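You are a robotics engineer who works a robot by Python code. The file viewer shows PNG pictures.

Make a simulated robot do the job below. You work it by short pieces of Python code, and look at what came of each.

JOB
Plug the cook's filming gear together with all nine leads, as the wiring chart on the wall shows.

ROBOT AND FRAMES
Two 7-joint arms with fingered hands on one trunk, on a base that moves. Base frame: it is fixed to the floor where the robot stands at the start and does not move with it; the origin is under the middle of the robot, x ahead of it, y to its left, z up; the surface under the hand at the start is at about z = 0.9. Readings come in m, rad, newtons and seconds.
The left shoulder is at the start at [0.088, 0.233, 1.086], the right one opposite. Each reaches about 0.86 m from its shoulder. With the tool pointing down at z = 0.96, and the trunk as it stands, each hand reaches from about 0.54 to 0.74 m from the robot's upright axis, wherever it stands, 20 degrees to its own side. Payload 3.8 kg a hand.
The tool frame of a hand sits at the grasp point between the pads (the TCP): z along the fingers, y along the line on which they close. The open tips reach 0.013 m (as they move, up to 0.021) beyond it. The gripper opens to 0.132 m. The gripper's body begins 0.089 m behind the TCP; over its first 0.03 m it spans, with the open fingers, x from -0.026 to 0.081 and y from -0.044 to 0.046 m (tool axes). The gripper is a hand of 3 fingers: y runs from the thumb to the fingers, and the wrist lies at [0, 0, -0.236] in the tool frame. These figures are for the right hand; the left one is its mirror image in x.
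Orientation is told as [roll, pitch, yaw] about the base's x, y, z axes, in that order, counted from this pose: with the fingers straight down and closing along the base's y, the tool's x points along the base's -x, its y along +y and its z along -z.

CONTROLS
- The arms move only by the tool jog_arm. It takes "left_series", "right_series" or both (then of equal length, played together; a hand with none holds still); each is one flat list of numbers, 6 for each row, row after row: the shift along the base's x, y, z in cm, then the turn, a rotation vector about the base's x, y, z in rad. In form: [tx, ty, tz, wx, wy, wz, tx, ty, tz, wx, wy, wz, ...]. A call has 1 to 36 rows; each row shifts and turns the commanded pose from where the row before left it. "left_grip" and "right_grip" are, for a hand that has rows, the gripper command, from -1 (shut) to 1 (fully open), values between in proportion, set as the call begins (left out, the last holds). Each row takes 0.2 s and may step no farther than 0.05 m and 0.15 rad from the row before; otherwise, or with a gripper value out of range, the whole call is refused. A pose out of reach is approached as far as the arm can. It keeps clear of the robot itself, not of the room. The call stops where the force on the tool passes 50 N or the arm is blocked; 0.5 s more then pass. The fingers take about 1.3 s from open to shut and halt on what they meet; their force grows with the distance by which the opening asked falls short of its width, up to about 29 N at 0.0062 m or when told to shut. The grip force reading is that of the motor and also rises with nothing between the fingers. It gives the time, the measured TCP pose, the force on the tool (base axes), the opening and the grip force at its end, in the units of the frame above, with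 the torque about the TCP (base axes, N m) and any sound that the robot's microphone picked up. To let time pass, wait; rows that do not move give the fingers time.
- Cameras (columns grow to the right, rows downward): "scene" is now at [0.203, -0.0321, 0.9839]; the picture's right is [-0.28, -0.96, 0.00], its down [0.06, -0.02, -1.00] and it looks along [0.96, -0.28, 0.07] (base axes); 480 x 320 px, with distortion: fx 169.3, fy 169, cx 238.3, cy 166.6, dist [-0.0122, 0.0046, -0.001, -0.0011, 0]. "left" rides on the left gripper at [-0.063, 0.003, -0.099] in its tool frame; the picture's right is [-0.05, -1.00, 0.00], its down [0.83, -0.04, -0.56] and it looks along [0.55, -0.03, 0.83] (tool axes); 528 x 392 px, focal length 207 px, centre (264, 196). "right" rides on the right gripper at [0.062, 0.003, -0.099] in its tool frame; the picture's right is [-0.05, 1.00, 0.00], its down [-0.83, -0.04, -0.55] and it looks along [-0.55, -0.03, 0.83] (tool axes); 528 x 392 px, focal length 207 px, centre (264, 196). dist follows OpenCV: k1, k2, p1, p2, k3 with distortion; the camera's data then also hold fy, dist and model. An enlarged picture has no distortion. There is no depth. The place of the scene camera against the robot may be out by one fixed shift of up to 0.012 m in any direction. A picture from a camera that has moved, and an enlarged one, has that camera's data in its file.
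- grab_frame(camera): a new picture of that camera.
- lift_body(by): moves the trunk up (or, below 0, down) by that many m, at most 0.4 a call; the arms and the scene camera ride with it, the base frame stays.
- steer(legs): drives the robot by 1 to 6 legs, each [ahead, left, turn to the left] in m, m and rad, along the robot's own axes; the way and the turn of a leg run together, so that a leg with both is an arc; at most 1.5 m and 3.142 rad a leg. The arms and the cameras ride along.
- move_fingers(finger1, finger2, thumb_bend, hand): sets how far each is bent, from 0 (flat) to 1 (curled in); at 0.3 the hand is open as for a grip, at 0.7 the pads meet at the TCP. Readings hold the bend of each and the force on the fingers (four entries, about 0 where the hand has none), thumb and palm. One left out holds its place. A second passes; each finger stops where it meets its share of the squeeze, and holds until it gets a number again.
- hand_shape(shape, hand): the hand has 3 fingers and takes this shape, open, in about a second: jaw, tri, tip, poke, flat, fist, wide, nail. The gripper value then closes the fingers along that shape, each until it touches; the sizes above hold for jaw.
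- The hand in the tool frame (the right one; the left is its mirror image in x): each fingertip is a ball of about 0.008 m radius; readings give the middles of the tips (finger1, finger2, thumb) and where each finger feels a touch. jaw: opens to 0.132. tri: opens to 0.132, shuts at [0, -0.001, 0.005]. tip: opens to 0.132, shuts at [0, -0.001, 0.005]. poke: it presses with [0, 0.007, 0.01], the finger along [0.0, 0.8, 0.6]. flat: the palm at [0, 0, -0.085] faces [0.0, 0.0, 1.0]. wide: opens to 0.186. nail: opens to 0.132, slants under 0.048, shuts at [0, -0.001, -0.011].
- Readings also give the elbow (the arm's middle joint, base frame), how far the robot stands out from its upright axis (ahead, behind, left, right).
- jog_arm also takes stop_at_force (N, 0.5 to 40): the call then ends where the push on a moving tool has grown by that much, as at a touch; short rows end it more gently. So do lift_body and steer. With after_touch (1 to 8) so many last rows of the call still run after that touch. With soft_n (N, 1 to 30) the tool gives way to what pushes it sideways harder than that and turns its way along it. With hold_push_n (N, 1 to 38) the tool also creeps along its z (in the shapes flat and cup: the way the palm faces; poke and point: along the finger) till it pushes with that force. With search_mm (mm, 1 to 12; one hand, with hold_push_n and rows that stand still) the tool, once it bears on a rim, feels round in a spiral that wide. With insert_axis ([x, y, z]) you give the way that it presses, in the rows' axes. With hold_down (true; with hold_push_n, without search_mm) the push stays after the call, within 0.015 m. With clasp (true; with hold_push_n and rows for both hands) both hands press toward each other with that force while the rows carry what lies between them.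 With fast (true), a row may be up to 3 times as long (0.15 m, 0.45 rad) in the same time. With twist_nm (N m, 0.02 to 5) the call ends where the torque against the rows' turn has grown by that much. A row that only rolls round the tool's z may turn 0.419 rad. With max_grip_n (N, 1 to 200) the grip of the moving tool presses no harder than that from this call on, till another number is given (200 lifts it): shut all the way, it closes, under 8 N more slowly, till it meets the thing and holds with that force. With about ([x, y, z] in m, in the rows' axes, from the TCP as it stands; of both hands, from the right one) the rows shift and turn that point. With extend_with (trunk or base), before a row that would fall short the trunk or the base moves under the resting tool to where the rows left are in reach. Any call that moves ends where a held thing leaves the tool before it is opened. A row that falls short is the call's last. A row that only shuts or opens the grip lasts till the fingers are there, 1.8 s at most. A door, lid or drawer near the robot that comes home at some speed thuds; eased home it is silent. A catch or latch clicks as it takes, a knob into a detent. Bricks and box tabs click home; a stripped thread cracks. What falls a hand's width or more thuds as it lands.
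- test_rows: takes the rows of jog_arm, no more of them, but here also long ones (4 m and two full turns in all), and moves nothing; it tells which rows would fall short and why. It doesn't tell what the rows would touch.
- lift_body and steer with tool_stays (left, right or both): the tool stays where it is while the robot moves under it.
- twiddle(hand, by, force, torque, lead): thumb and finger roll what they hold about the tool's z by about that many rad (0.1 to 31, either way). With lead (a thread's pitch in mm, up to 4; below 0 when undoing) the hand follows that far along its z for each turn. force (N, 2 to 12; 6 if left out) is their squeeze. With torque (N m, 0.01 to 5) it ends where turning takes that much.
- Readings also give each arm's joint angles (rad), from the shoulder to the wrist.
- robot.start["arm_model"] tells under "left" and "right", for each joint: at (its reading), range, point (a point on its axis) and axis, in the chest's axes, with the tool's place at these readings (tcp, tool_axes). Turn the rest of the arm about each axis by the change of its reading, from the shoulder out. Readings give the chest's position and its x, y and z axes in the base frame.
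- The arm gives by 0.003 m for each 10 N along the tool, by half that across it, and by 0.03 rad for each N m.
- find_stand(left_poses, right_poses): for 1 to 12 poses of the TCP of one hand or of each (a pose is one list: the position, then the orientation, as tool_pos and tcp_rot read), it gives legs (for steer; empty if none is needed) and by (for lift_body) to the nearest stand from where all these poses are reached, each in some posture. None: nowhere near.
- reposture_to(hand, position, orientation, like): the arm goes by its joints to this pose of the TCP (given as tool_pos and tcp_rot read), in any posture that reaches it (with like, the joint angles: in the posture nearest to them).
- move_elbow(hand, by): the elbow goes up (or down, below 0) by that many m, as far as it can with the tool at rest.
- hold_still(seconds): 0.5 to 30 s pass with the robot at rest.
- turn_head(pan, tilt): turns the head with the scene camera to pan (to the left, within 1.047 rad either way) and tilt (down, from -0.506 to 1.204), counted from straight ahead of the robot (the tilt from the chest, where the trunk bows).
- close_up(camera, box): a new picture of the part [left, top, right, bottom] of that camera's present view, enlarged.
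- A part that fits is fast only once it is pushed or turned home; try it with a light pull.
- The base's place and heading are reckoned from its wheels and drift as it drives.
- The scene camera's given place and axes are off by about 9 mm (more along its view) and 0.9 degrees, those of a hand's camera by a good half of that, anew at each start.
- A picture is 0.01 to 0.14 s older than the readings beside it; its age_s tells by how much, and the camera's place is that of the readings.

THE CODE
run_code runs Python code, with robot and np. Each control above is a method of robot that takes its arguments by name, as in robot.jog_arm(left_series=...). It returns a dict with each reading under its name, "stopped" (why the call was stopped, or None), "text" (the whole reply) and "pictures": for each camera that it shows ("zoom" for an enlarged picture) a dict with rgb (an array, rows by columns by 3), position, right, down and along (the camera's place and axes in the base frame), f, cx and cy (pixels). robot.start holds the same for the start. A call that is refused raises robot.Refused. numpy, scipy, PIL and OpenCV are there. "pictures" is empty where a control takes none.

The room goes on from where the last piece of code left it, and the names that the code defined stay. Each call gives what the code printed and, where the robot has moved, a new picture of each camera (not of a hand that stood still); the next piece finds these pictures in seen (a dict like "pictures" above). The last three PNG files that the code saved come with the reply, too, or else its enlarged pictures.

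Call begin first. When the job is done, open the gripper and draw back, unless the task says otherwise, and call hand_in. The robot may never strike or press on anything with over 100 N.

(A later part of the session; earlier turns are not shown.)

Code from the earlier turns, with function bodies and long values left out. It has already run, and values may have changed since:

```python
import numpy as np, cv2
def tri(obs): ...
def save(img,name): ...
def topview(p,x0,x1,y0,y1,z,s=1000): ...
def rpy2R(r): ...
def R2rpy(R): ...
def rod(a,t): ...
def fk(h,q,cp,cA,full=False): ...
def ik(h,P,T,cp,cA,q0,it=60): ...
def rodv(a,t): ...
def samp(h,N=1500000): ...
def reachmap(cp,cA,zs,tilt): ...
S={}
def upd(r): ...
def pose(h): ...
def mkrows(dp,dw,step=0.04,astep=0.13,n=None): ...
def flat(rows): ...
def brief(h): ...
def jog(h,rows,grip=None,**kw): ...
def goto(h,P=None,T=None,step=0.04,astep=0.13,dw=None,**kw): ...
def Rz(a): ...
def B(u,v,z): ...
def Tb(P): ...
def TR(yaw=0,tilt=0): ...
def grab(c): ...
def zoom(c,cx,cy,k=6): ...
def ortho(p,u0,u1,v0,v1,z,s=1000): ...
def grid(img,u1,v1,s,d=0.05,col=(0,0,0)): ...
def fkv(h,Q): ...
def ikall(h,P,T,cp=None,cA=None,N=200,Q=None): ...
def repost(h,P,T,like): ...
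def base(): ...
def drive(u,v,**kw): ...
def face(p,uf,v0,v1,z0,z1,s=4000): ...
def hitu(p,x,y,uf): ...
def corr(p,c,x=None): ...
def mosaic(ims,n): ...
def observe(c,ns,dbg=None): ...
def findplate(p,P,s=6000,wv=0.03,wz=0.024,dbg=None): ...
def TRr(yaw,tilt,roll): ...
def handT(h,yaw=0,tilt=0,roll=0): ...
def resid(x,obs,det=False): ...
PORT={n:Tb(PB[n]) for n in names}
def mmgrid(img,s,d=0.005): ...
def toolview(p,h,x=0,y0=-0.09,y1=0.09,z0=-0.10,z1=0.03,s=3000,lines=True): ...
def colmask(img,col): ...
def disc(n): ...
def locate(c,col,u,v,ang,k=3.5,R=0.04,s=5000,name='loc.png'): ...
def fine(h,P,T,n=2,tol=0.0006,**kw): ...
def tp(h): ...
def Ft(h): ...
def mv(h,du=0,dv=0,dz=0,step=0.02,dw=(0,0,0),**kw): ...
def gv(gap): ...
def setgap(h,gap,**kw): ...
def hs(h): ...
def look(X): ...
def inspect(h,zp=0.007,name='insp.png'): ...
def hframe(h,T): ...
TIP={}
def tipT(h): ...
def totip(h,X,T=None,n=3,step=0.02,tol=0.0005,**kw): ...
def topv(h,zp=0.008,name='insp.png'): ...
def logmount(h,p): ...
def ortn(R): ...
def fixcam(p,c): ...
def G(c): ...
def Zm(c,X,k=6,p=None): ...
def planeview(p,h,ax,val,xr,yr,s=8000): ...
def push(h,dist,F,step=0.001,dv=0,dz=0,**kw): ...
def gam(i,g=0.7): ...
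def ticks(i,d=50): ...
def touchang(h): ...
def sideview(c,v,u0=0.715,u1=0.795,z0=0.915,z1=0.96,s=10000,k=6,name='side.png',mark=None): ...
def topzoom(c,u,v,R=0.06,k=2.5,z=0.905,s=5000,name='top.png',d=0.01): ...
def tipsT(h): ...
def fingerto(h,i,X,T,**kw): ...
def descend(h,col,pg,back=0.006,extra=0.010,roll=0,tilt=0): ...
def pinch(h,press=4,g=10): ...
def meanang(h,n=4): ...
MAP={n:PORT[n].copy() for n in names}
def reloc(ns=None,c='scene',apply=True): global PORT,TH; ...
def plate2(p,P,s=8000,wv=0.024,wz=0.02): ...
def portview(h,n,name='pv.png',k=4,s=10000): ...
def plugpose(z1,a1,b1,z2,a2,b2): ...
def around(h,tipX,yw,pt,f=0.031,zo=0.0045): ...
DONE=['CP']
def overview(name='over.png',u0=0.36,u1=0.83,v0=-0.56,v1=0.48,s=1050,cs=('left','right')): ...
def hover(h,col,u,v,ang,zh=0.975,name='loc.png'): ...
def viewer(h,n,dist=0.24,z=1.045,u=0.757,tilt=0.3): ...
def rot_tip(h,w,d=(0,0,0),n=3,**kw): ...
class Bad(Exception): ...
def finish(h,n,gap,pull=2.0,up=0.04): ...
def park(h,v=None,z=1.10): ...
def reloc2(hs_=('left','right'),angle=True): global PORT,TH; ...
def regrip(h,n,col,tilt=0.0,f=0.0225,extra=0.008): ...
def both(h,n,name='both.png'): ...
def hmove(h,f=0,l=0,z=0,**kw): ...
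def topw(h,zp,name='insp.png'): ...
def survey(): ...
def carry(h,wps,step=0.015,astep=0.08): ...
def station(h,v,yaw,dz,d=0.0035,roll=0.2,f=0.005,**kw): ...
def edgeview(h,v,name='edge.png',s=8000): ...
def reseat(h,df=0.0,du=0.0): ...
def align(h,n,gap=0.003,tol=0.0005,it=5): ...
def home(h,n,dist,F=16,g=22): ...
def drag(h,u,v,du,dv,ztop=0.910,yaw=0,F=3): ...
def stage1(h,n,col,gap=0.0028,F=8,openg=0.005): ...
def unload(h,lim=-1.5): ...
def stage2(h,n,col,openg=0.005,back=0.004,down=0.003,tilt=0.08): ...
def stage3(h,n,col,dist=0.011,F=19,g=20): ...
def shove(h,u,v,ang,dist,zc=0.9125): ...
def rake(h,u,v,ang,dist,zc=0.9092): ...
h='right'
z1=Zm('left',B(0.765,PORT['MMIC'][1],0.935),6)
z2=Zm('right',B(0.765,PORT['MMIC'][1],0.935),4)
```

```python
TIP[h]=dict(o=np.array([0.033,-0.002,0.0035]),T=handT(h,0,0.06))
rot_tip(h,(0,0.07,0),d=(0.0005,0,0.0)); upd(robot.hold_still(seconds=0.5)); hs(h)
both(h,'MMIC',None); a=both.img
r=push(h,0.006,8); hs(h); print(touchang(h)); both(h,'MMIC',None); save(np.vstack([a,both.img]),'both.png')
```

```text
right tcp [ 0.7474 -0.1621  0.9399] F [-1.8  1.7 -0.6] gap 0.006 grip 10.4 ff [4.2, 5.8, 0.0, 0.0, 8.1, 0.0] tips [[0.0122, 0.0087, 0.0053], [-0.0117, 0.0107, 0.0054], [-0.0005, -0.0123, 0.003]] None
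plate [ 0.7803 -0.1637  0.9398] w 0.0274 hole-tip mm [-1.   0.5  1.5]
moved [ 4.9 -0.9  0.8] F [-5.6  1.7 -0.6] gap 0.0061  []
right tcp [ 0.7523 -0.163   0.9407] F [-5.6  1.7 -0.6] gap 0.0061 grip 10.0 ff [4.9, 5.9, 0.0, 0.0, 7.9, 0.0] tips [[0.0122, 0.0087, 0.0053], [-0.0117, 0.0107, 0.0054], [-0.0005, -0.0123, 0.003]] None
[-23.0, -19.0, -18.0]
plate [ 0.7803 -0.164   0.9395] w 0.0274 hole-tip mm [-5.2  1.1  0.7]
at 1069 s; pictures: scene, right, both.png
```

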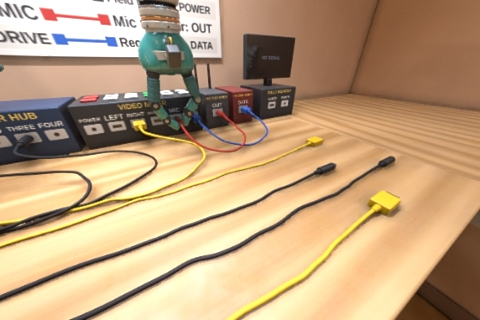

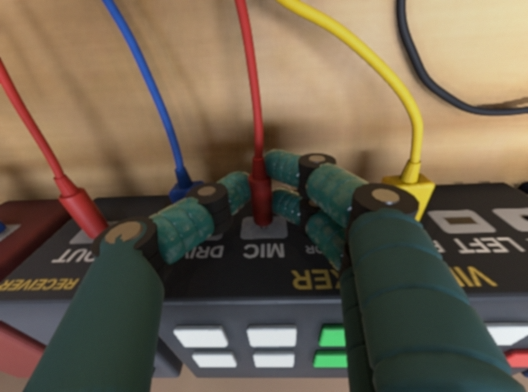

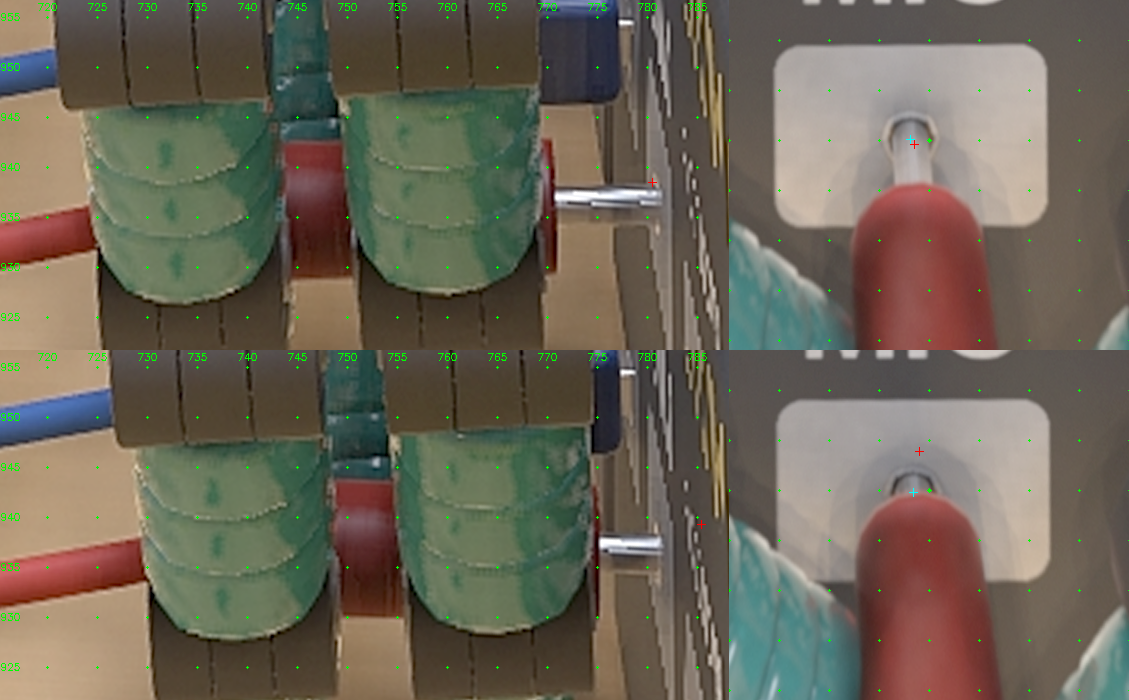

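```python
stage3(h,'MMIC','red',dist=0.012,F=15,g=18)
both(h,'MMIC')
```

```text
right tcp [ 0.7523 -0.1626  0.9405] F [-4.8  2.6 -1.5] gap 0.0055 grip 18.2 ff [7.2, 10.2, 0.1, 0.0, 14.4, 0.0] tips [[0.0122, 0.0087, 0.0053], [-0.0116, 0.0101, 0.0062], [-0.0001, -0.0114, 0.0031]] None
moved [ 7.5 -0.6 -1.1] F [-16.2   2.   -0.4] gap 0.0059  ['heard: snap']
right tcp [ 0.7598 -0.1633  0.9394] F [-16.2   2.   -0.4] gap 0.0059 grip 18.8 ff [10.2, 10.1, 0.0, 0.0, 15.5, 0.1] tips [[0.0122, 0.0087, 0.0053], [-0.0117, 0.0103, 0.005], [-0.0001, -0.0114, 0.0031]] None
plate [ 0.7803 -0.164   0.9408] w 0.0266 hole-tip mm [-12.8   0.4   3. ]
at 1072 s; pictures: scene, right, both.png
```

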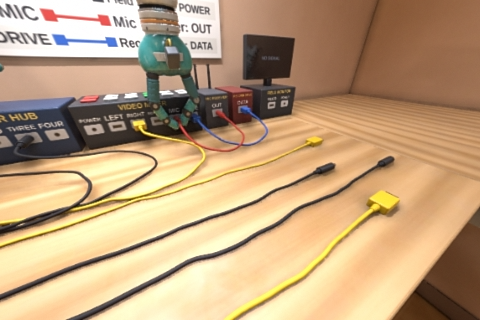

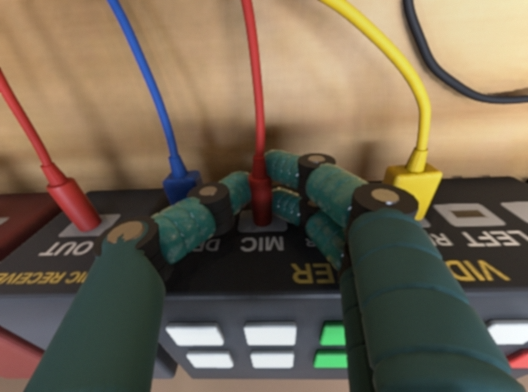

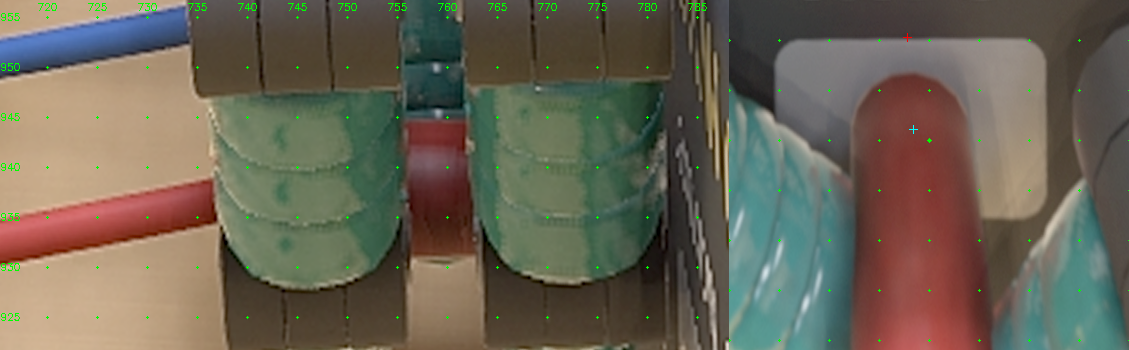

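```python
finish(h,'MMIC',0.020)
```

```text
-15.4  -10.4  -5.1  -3.0  -2.2  -1.3  2.6  [ 2.6  3.5 -1.1]
right tcp [ 0.7568 -0.1622  0.9412] F [-0.9  2.1  0. ] gap 0.0192 grip 0.1 ff [0.0, 0.0, 0.0, 0.1, 2.6, 0.0] tips [[0.0118, 0.018, 0.0048], [-0.0119, 0.0179, 0.0053], [-0.0006, -0.0184, 0.0042]] None
Traceback (most recent call last):
  File "code140", line 1, in <module>
    finish(h,'MMIC',0.020)
    ~~~~~~^^^^^^^^^^^^^^^^
  File "code75", line 13, in finish
    if max(S[h+'_finger forces'])>1.0: raise Bad('fingers still touch')
                                       ^^^^^^^^^^^^^^^^^^^^^^^^^^^^^^^^
Bad: fingers still touch
at 1079 s; pictures: scene, right
```

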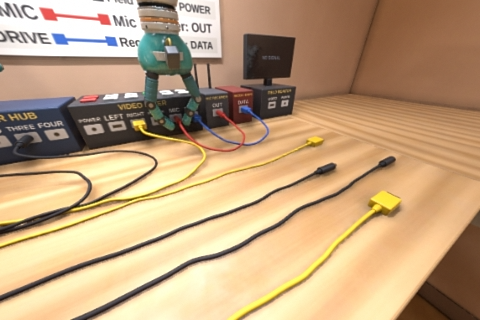

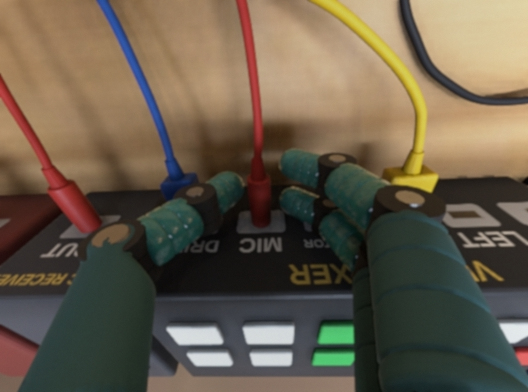

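```python
mv(h,0,0.0018,0); hs(h)
r=jog(h,mkrows(B(-0.003,0,0.04),[0,0,0],step=0.004),stop_at_force=4); print(r['stopped'],r.get('heard'))
upd(robot.hold_still(seconds=0.5)); both(h,'MMIC'); DONE.append('MMIC')
```

```text
right tcp [ 0.7577 -0.1615  0.9398] F [-0.5  2.8 -0.1] gap 0.02 grip 0.0 ff [0.1, 0.1, 0.0, 0.0, 2.0, 0.0] tips [[0.0118, 0.018, 0.0048], [-0.0119, 0.0179, 0.0053], [0.0005, -0.0194, 0.0043]] None
None None
plate [ 0.7803 -0.1638  0.9414] w 0.0271 hole-tip mm [ -7.5  -0.3 -37.7]
at 1083 s; pictures: scene, right, both.png
```

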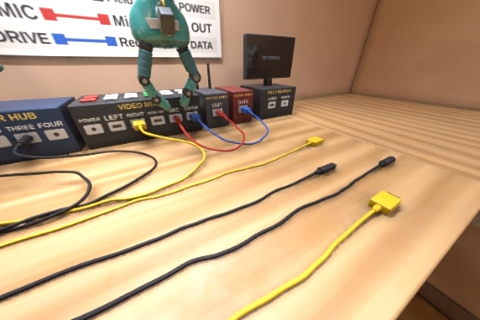

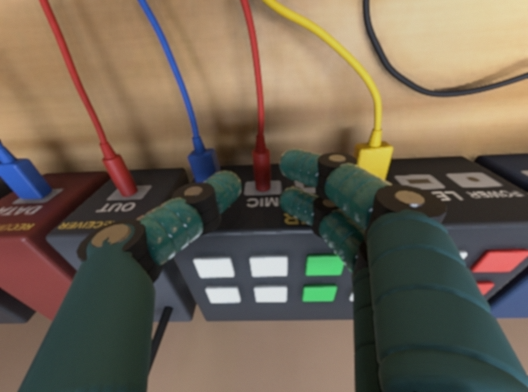

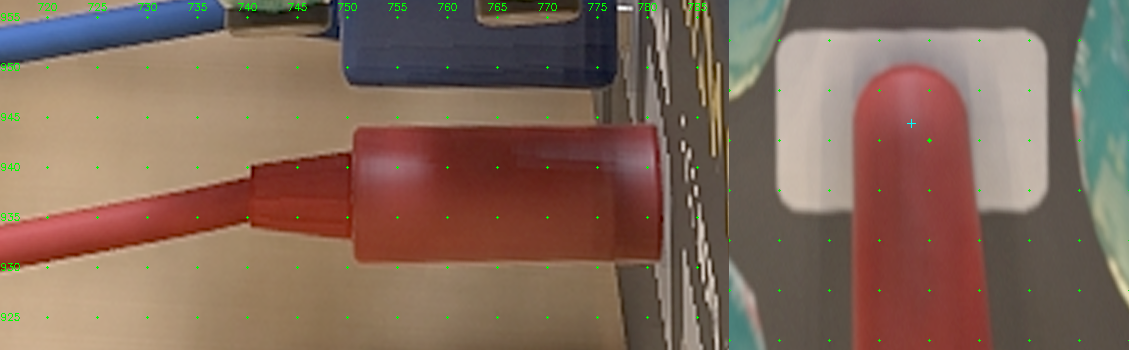

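```python
park('right'); park('left'); survey(); print(base())
```

```text
[ 0.1676 -0.0353 -0.0032]
at 1092 s; pictures: scene, right, left, over.png
```

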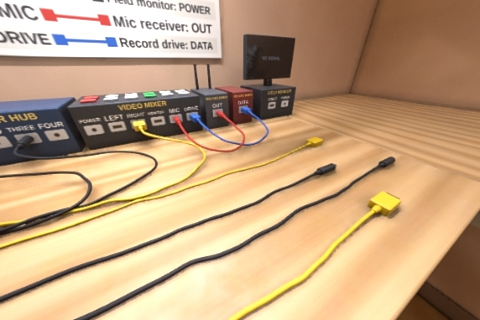

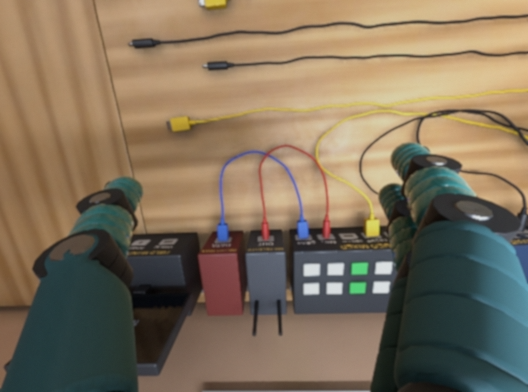

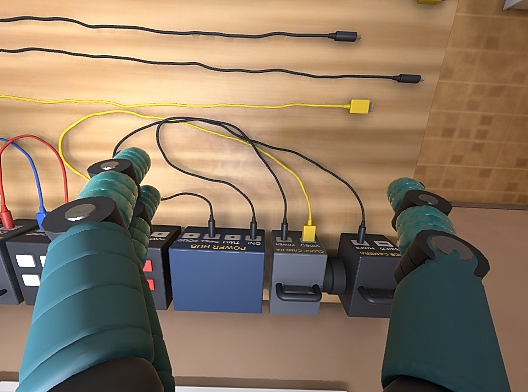

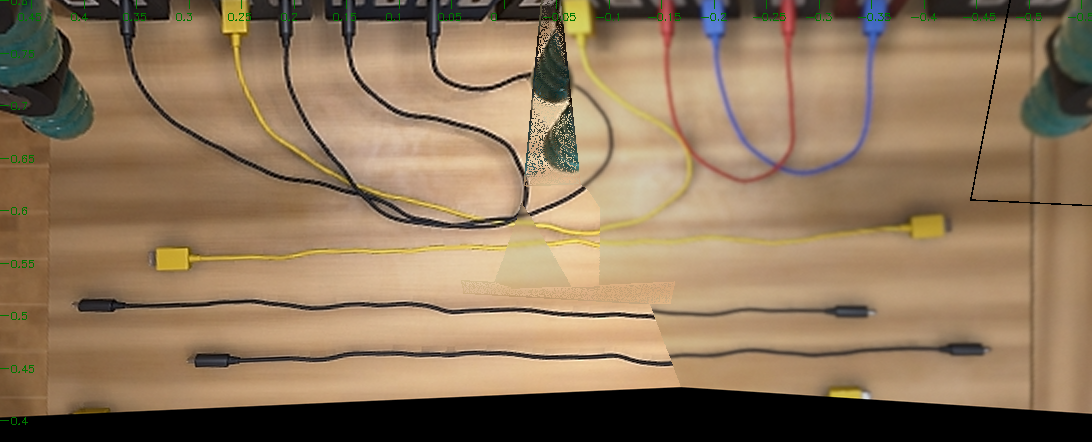

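```python
names=list(MAP.keys())
park('right'); park('left')
drive(0.1675,0.03)
goto('right',B(0.68,-0.08,1.05),handT('right',0)); goto('left',B(0.68,0.33,1.05),handT('left',0)); upd(robot.hold_still(seconds=0.5))
reloc2()
print({n:PORT[n].round(4) for n in names if n not in DONE})
```

```text
base [0.167  0.0232 0.0008] None
reloc2 ['WV', 'ML', 'MM', 'MP'] dTH 0.0013 off [ 0.0032 -0.0067  0.    ] res 0.003 base [ 0.167   0.0232 -0.0005]
{'WV': array([0.7829, 0.3862, 0.9397]), 'H2': array([0.7829, 0.1151, 0.9397]), 'H4': array([0.7829, 0.0417, 0.9397]), 'MP': array([ 0.7829, -0.0126,  0.9397]), 'ML': array([ 0.7829, -0.0508,  0.9397]), 'MM': array([ 0.7829, -0.1266,  0.9397]), 'FV': array([ 0.7829, -0.4381,  0.9397]), 'FP': array([ 0.7829, -0.4884,  0.9397])}
at 1099 s; pictures: scene, right, left, 1941_zoom.png, 1942_zoom.png, 1943_zoom.png
```

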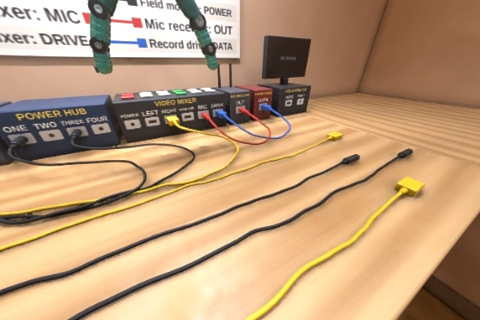

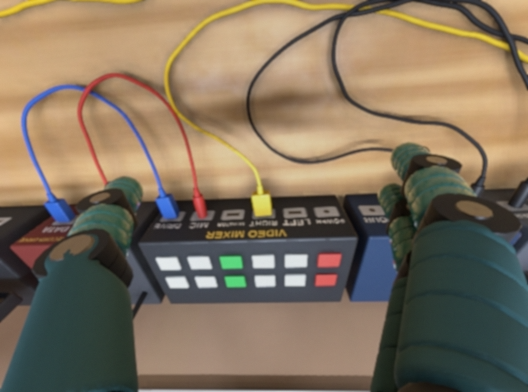

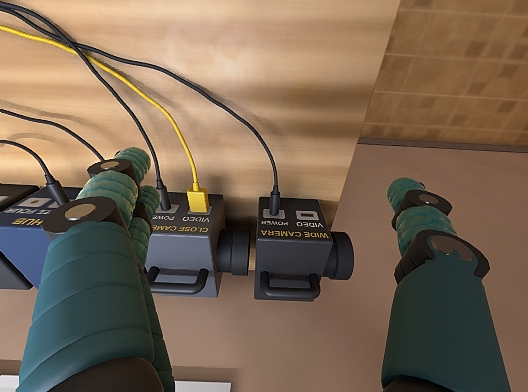

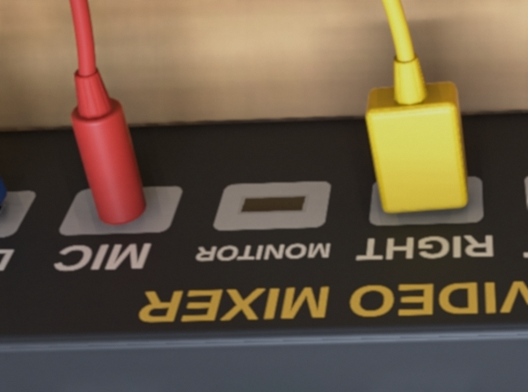

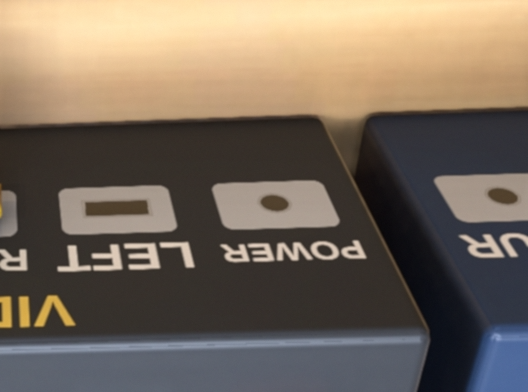

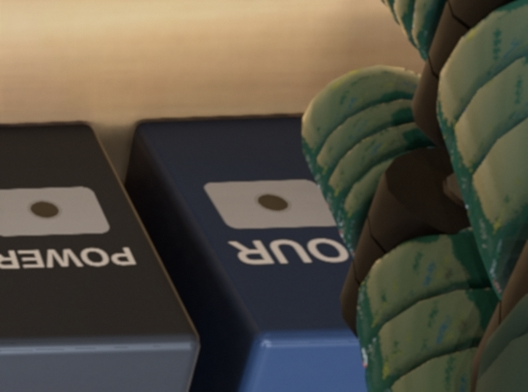

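```python
for n in names: PORT[n]=PORT[n]-[0.002,0,0]
h='right'
goto(h,B(0.62,-0.25,1.05),handT(h,-0.7))
pg=hover(h,'yellow',0.585,-0.402,-np.pi/2)
```

```text
plug [ 0.5808 -0.3972 -1.5042] size 0.0348 0.0217
at 1104 s; pictures: scene, right, loc.png
```

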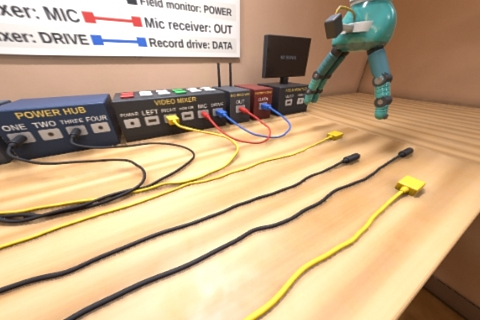

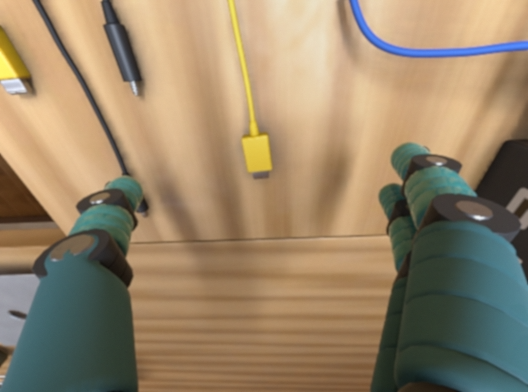

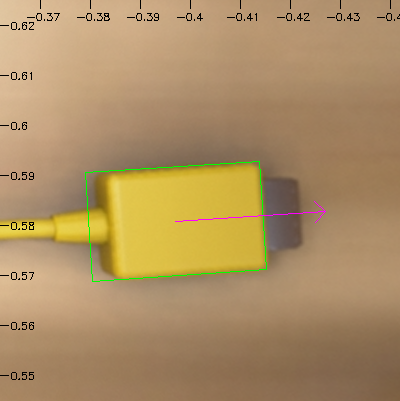

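```python
descend(h,'yellow',pg,back=0.004,extra=0.008)
if tp(h)[2]>0.917: raise Bad('high')
a=topv(h,0.008)
pinch(h,3,12); mv(h,dz=0.03,step=0.008); jog(h,[[0]*6],grip=-1,max_grip_n=16); hs(h); print(meanang(h,3))
b=topv(h,0.0085); save(np.vstack([a,b]),'insp.png')
```

```text
touch z 0.9145 True err [ 0.0001 -0.0009]
right tcp [ 0.5821 -0.394   0.9145] F [-0.3 -0.7  0.6] gap 0.0287 grip 0.0 ff [0.1, 0.0, 0.0, 0.0, 0.3, 0.1] tips [[0.0113, 0.0238, 0.0051], [-0.0115, 0.0229, 0.0045], [-0.0004, -0.0236, 0.0043]] stopped in row 11 (right hand): the force on the tool changed by as much as was asked; the commanded pose now lies on the row's line, as far along as the tool got
pressed [ 0.5823 -0.3939  0.914 ] [-0.8  0.2  4.5]
right tcp [ 0.5819 -0.3942  0.9142] F [ 0.  -0.4  0.4] gap 0.0171 grip 12.3 ff [4.0, 4.6, 0.0, 0.0, 9.8, 0.1] tips [[0.0124, 0.0172, 0.0053], [-0.012, 0.0159, 0.0052], [0.0001, -0.017, 0.0036]] None
[-3.0, 0.0, 26.0]
right tcp [ 0.5814 -0.3926  0.944 ] F [ 0.5 -0.3  0.2] gap 0.0173 grip 15.5 ff [7.0, 7.3, 0.1, 0.0, 14.4, 0.1] tips [[0.0116, 0.0167, 0.0054], [-0.012, 0.0159, 0.0052], [0.0001, -0.017, 0.0036]] None
[-5. -2.  3.]
at 1118 s; pictures: scene, right, insp.png
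```

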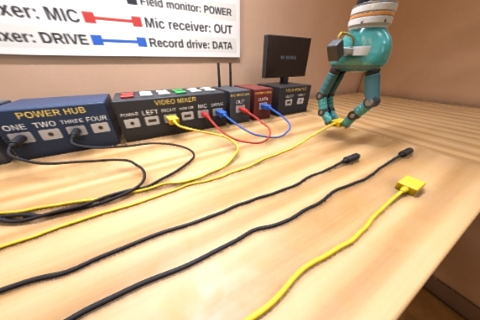

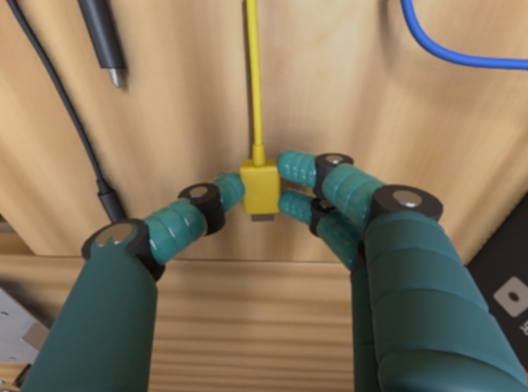

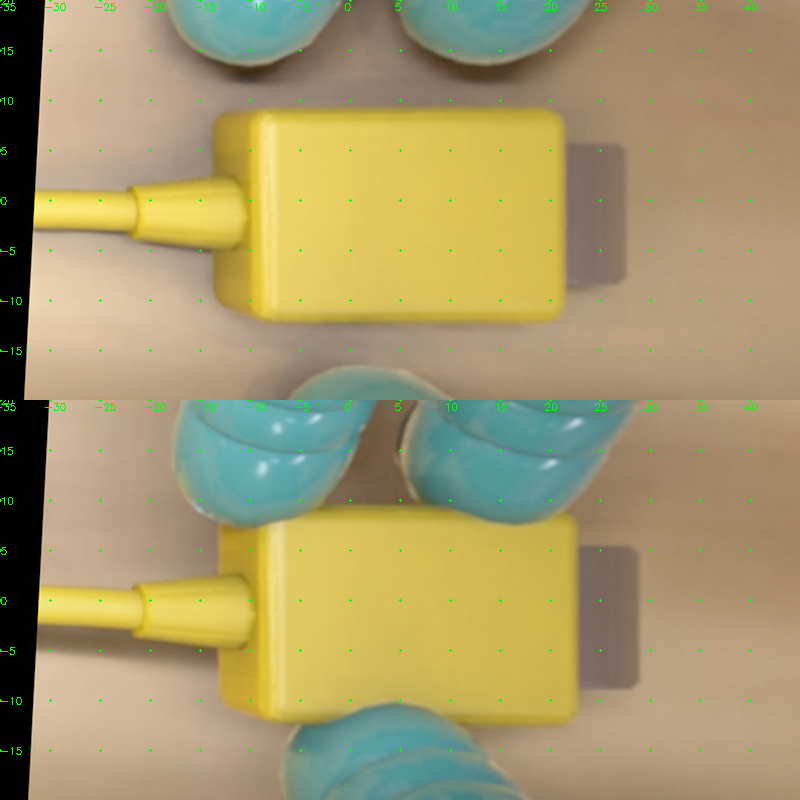

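```python
TIP[h]=dict(o=np.array([0.0273,-0.0015,0.0087]),T=handT(h,0,0))
carry(h,[(0.60,-0.37,0.975,-1.1),(0.65,-0.29,0.975,-0.5),(0.68,-0.17,0.975,-0.1),(0.70,-0.052,0.972,0)])
n='ML'
totip(h,PORT[n]+[-0.045,0,0.012],n=1,step=0.01,astep=0.08)
viewer('left',n,0.26)
totip(h,PORT[n]+[-0.036,0,0.0],n=2,stop_at_force=3); upd(robot.hold_still(seconds=0.5)); hs(h)
both(h,n); topv(h,0.0085)
```

```text
at [ 0.601 -0.37   0.974] F [-0.1  0.2  0.2] gap 0.0173 [-5.0, 1.0, -4.0]
at [ 0.651 -0.292  0.975] F [-0.1 -0.  -0.6] gap 0.0173 [-10.0, -6.0, 5.0]
at [ 0.68  -0.166  0.976] F [-0.6  0.1 -0.2] gap 0.0175 [-9.0, 1.0, 2.0]
at [ 0.7   -0.053  0.973] F [-0.2 -0.3  0.2] gap 0.0175 [-21.0, -6.0, 5.0]
right tcp [ 0.7168 -0.0501  0.9486] F [ 1.1 -0.2 -0.2] gap 0.0172 grip 15.9 ff [6.7, 7.8, 0.0, 0.0, 14.6, 0.1] tips [[0.0116, 0.0167, 0.0054], [-0.012, 0.0159, 0.0052], [0.0001, -0.017, 0.0036]] None
plate [ 0.7809 -0.0504  0.9407] w 0.0271 hole-tip mm [36.5  1.   1. ]
at 1133 s; pictures: scene, right, left, both.png, insp.png
```

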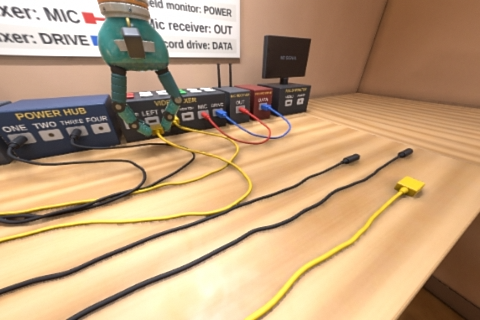

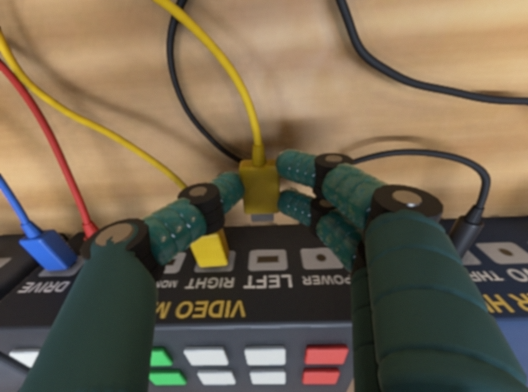

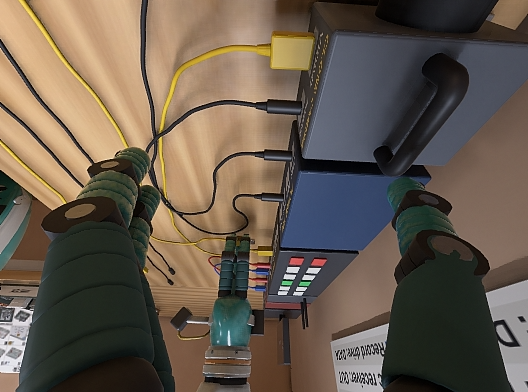

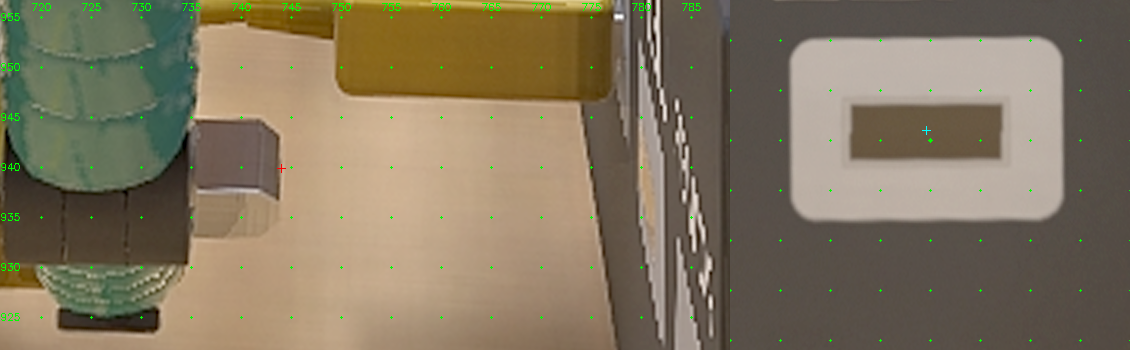

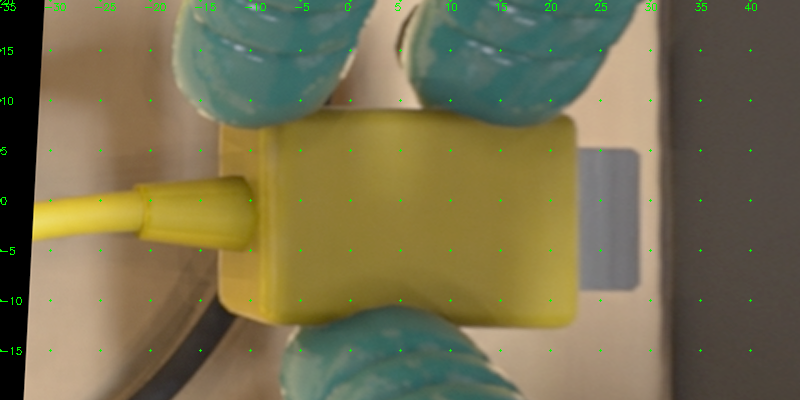

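```python
TIP[h]['o']=np.array([0.027,-0.0018,0.0087])
totip(h,PORT[n]+[-0.006,0.0012,0.0008],n=1,step=0.004,stop_at_force=3); upd(robot.hold_still(seconds=0.5)); hs(h); print(S['right_touch'])
both(h,n)
z=Zm(h,B(0.757,PORT[n][1]-0.019,0.94),4); save(ticks(gam(z['rgb'])),'zz.png')
```

```text
right tcp [ 0.7465 -0.049   0.9493] F [-0.8  0.4 -0.8] gap 0.0172 grip 16.3 ff [6.7, 7.8, 0.0, 0.0, 14.7, 0.1] tips [[0.0116, 0.0167, 0.0054], [-0.012, 0.0159, 0.0052], [0.0001, -0.017, 0.0036]] None
[[0.0118, 0.0107, 0.004], [-0.0113, 0.0099, 0.0045], [0.0, -0.0115, 0.0044]]
plate [ 0.7809 -0.0506  0.9405] w 0.0272 hole-tip mm [ 7.5 -0.2 -0.5]
at 1136 s; pictures: scene, right, both.png, zz.png
```

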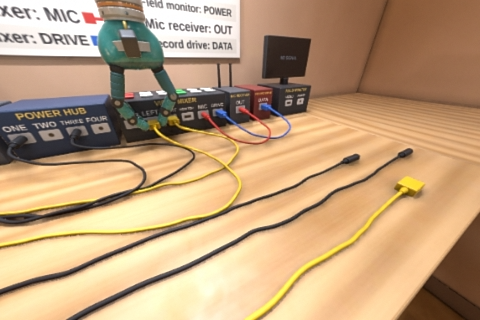

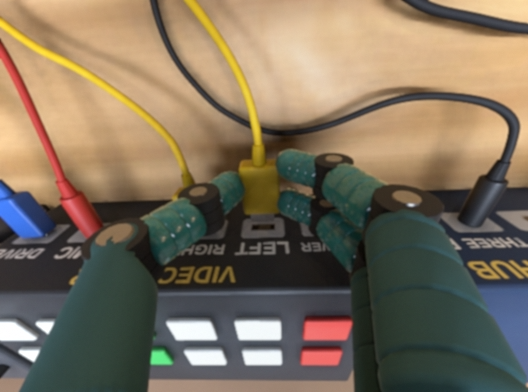

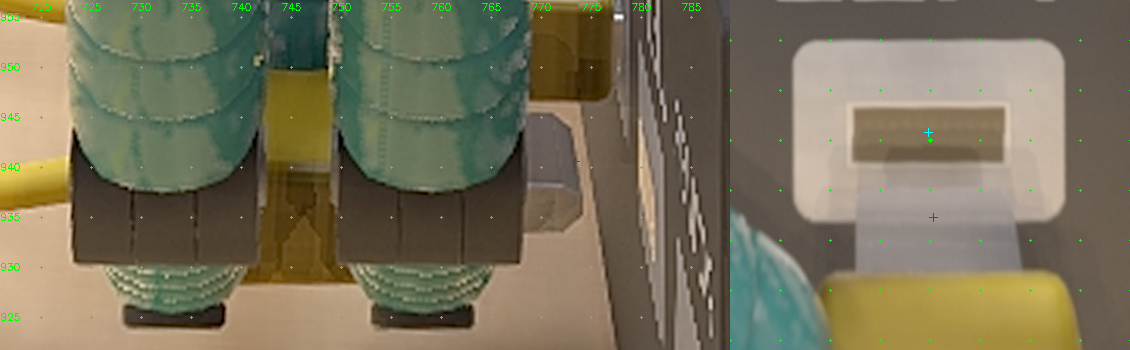

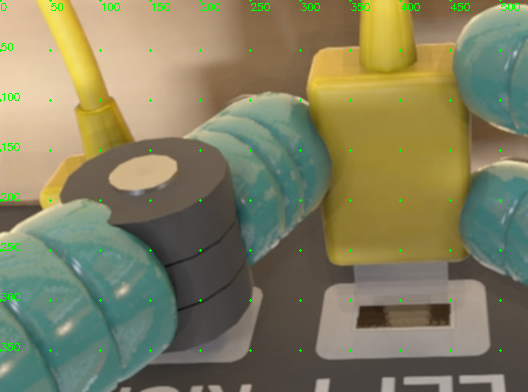

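```python
stage1(h,n,'yellow'); print(S['right_touch'])
```

```text
plate [ 0.7809 -0.0506  0.9404] w 0.0271 hole-tip mm [ 7.5 -0.4 -0.6]
plate [ 0.7809 -0.0508  0.9392] w 0.0275 hole-tip mm [ 3.9 -0.5 -1.3]
plate [ 0.7809 -0.0503  0.9398] w 0.0274 hole-tip mm [2.7 0.1 0. ]
plate [ 0.7809 -0.0503  0.9398] w 0.0274 hole-tip mm [2.7 0.1 0. ]
moved [7.6 1.1 0.4] F [-3.2  0.7 -0.8] gap 0.0172 stopped in row 11 (right hand): the force on the tool change []
plate [ 0.7809 -0.0501  0.9409] w 0.0264 hole-tip mm [-4.4 -0.2  1.8]
right tcp [ 0.7593 -0.0475  0.9487] F [-3.2  0.7 -0.8] gap 0.0172 grip 16.0 ff [6.8, 8.1, 0.0, 0.0, 15.0, 0.0] tips [[0.0129, 0.015, 0.0036], [-0.0117, 0.0159, 0.0048], [0.0001, -0.017, 0.0036]] stopped in row 11 (right hand): the force on the tool changed by as much as was asked; the commanded pose now lies on the row's line, as far along as the tool got
[[0.0131, 0.0095, 0.0037], [-0.0109, 0.01, 0.005], [0.0005, -0.0119, 0.0036]]
at 1141 s; pictures: scene, right, both.png
```

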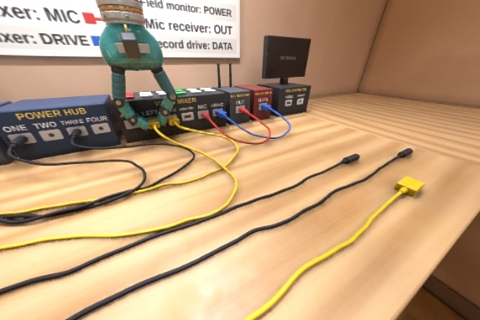

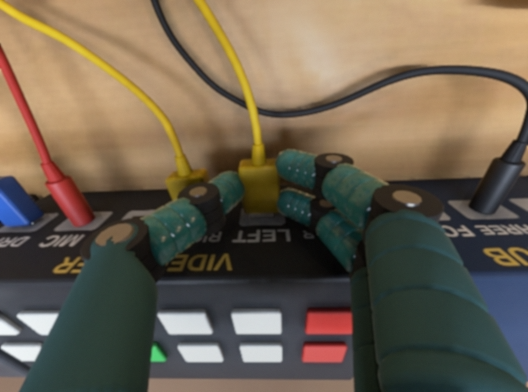

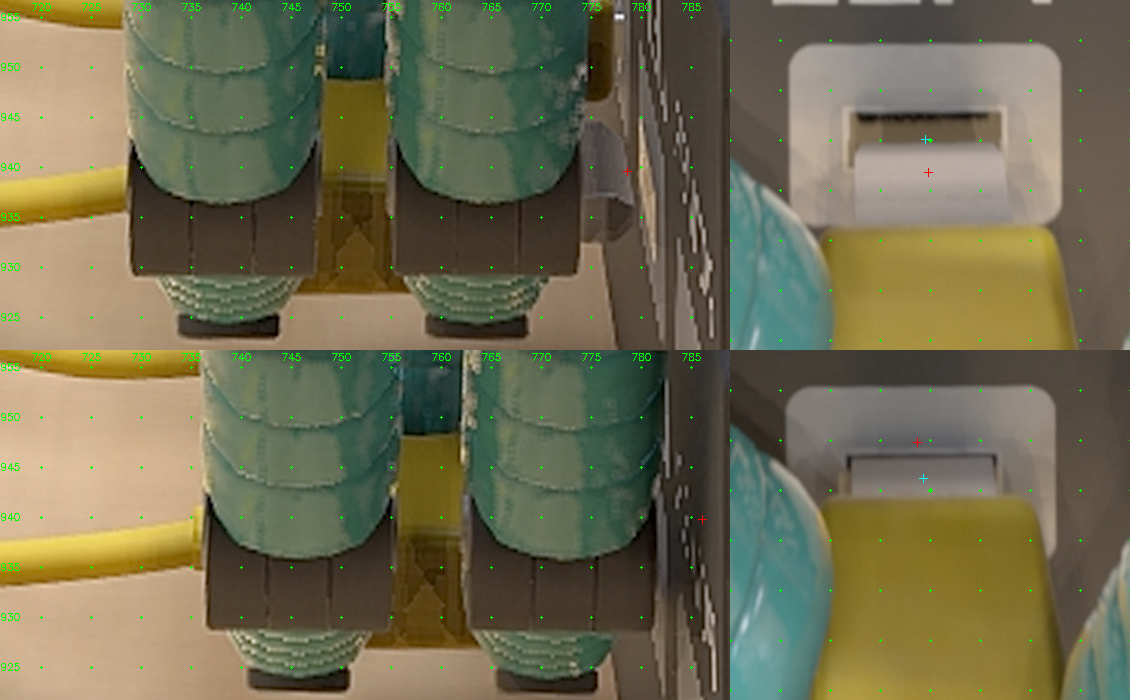

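```python
unload(h)
setgap(h,0.0245); hs(h); print(S['right_touch'])
both(h,n); topv(h,0.0085)
```

```text
unloaded [ 0.3  1.  -0.7]
right tcp [ 0.758  -0.0482  0.9481] F [0.4 3.2 0.6] gap 0.0236 grip 0.1 ff [0.0, 0.0, 0.0, 0.1, 2.4, 0.0] tips [[0.0128, 0.0187, 0.0055], [-0.012, 0.019, 0.0053], [-0.0001, -0.0186, 0.0033]] None
[None, None, [-0.0006, -0.0275, 0.0029]]
plate [ 0.7809 -0.0501  0.9407] w 0.0271 hole-tip mm [-3.5  0.2  1.1]
at 1144 s; pictures: scene, right, both.png, insp.png
```

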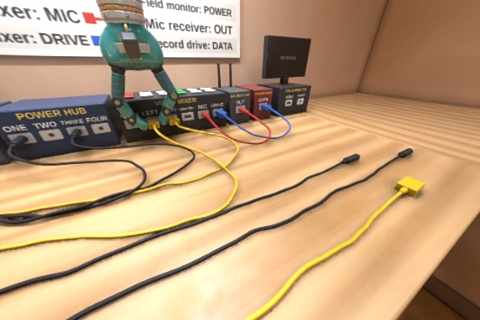

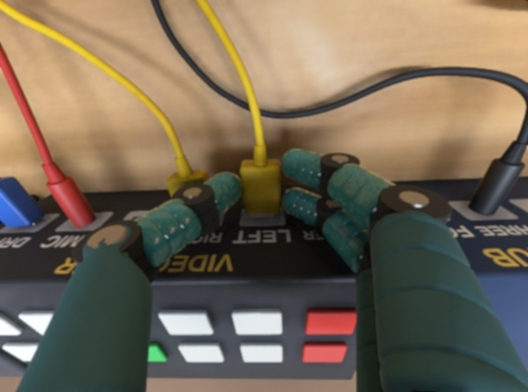

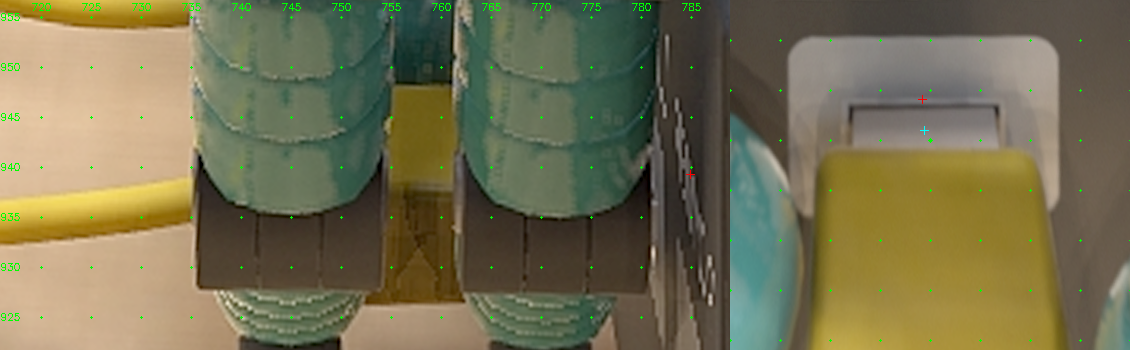

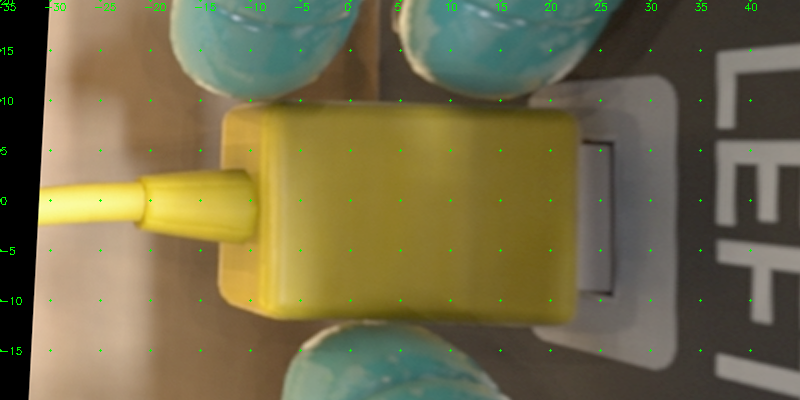

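```python
r=jog(h,mkrows(B(-0.004,0.0007,-0.001),B(0,-0.08,0),n=4),stop_at_force=4); upd(robot.hold_still(seconds=0.5)); hs(h); print(S['right_touch'])
both(h,n); topv(h,0.0075)
```

```text
right tcp [ 0.7537 -0.0478  0.9492] F [1.2 2.6 0.8] gap 0.0237 grip 0.2 ff [0.0, 0.1, 0.0, 0.0, 1.9, 0.1] tips [[0.0118, 0.0175, 0.0052], [-0.012, 0.019, 0.0053], [-0.0002, -0.0212, 0.0035]] None
[None, None, [0.0001, -0.031, 0.0028]]
plate [ 0.7809 -0.0507  0.9406] w 0.027 hole-tip mm [-0.4 -0.6 -1.7]
at 1146 s; pictures: scene, right, both.png, insp.png
```

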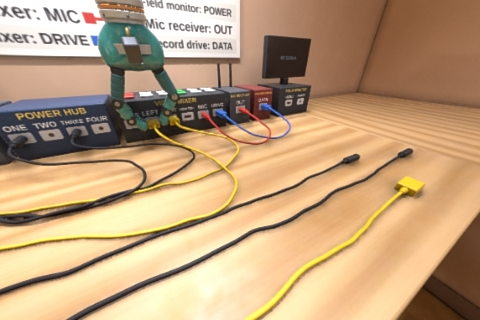

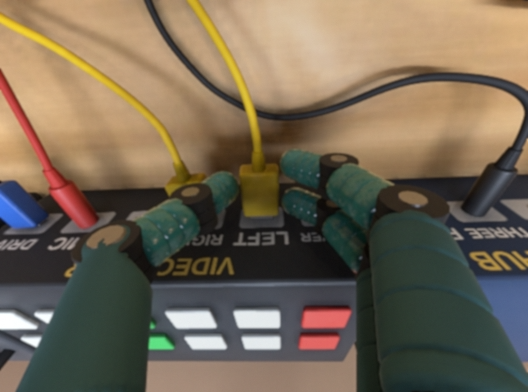

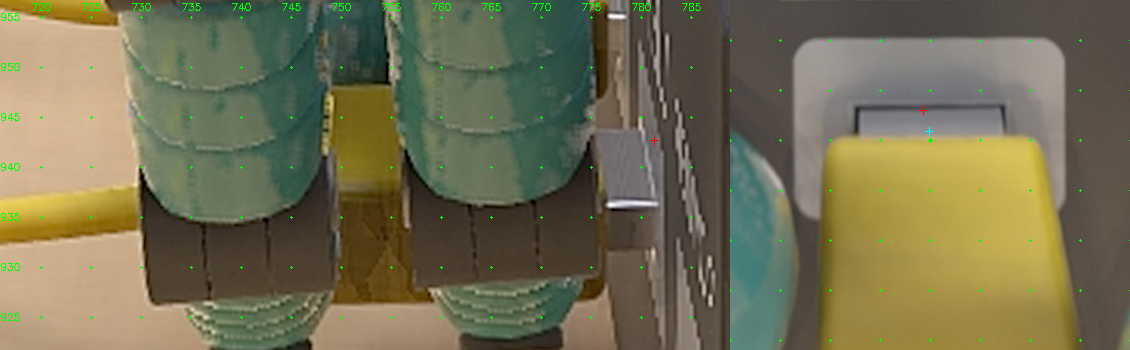

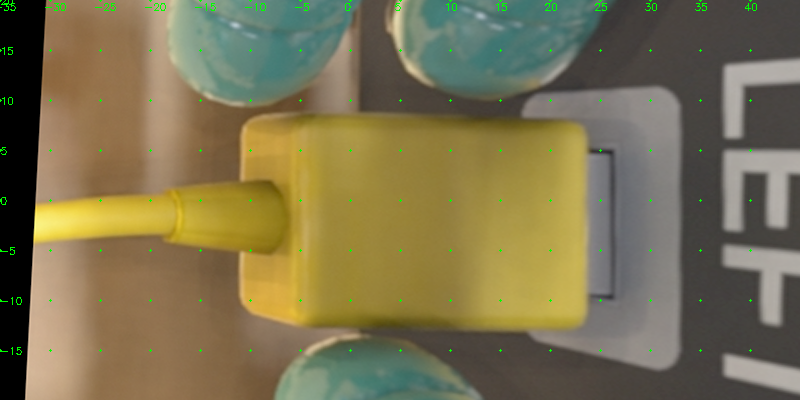

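```python
r=jog(h,mkrows(B(0,0,-0.002),[0,0,0],n=2),stop_at_force=4); hs(h)
stage3(h,n,'yellow'); both(h,n)
```

```text
right tcp [ 0.7539 -0.0474  0.9471] F [0.1 2.1 1.3] gap 0.0244 grip 0.1 ff [0.0, 0.0, 0.1, 0.1, 2.4, 0.1] tips [[0.0118, 0.0175, 0.0052], [-0.012, 0.019, 0.0053], [-0.0002, -0.0212, 0.0035]] None
right tcp [ 0.7527 -0.0478  0.9451] F [-0.9  0.1 -0.1] gap 0.0162 grip 19.8 ff [7.9, 8.7, 0.0, 0.1, 17.0, 0.0] tips [[0.0122, 0.0154, 0.0043], [-0.0121, 0.0151, 0.0046], [0.0002, -0.0156, 0.0046]] None
moved [6.2 0.7 1.3] F [-12.5  -1.    1.3] gap 0.0162  ['heard: snap']
right tcp [ 0.7589 -0.0471  0.9464] F [-12.5  -1.    1.3] gap 0.0162 grip 20.4 ff [11.4, 9.6, 0.0, 0.0, 20.1, 0.0] tips [[0.0122, 0.0154, 0.0043], [-0.0121, 0.0151, 0.0046], [0.0002, -0.0156, 0.0046]] None
no plate; map-tip mm [-5.  -1.6  0.7]
at 1150 s; pictures: scene, right, both.png
```

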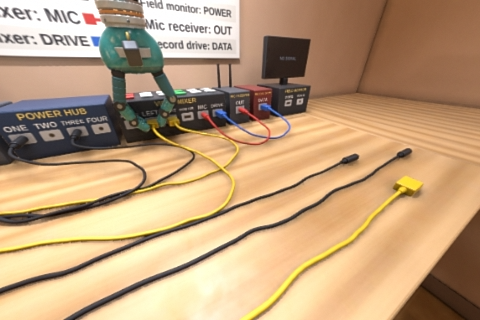

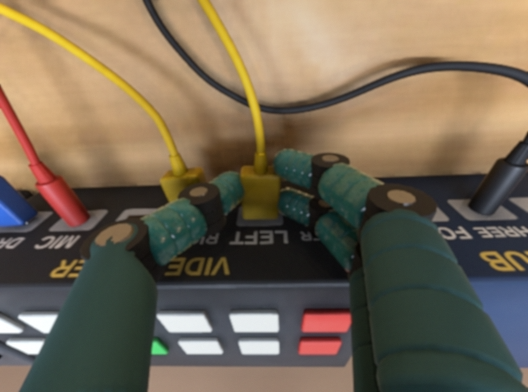

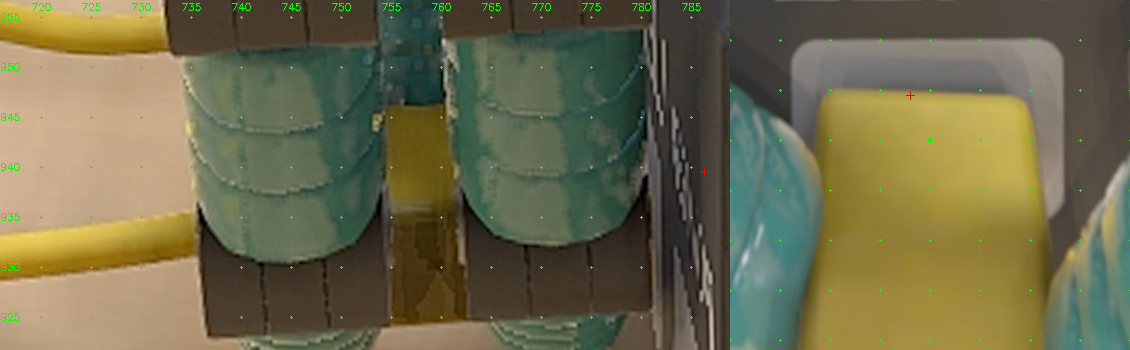

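```python
def finish2(h,n,gap,shift=0.0,up=0.04):
    finish(h,n,None)
    setgap(h,gap); hs(h); print(S[h+'_touch'])
    ff=S[h+'_finger forces']
    if S[h+'_finger_gap']<gap-0.003 or max(ff)>4.5: raise Bad('not free')
    r=jog(h,mkrows(B(0,shift,0.004),[0,0,0],step=0.002)+mkrows(B(-0.003,0,up),[0,0,0],step=0.004),stop_at_force=4.5)
    if r['stopped'] or r.get('heard'): hs(h); raise Bad(str(r['stopped'])+str(r.get('heard')))
    upd(robot.hold_still(seconds=0.5)); both(h,n); DONE.append(n)
finish2(h,n,0.0245,0.0005)
```

```text
-11.3  -8.1  -3.0  -2.0  -0.9  -0.9  2.3  [2.3 1.3 0. ]
right tcp [ 0.7563 -0.0462  0.9461] F [-0.5  1.2  0.4] gap 0.0226 grip 0.0 ff [0.0, 0.0, 0.1, 0.1, 1.0, 0.0] tips [[0.0124, 0.0186, 0.0046], [-0.0122, 0.0193, 0.0055], [-0.0005, -0.0203, 0.0045]] None
[None, None, [0.0009, -0.0309, 0.0011]]
plate [ 0.7809 -0.0509  0.9397] w 0.0271 hole-tip mm [  0.7  -0.6 -42.9]
at 1160 s; pictures: scene, right, both.png
```

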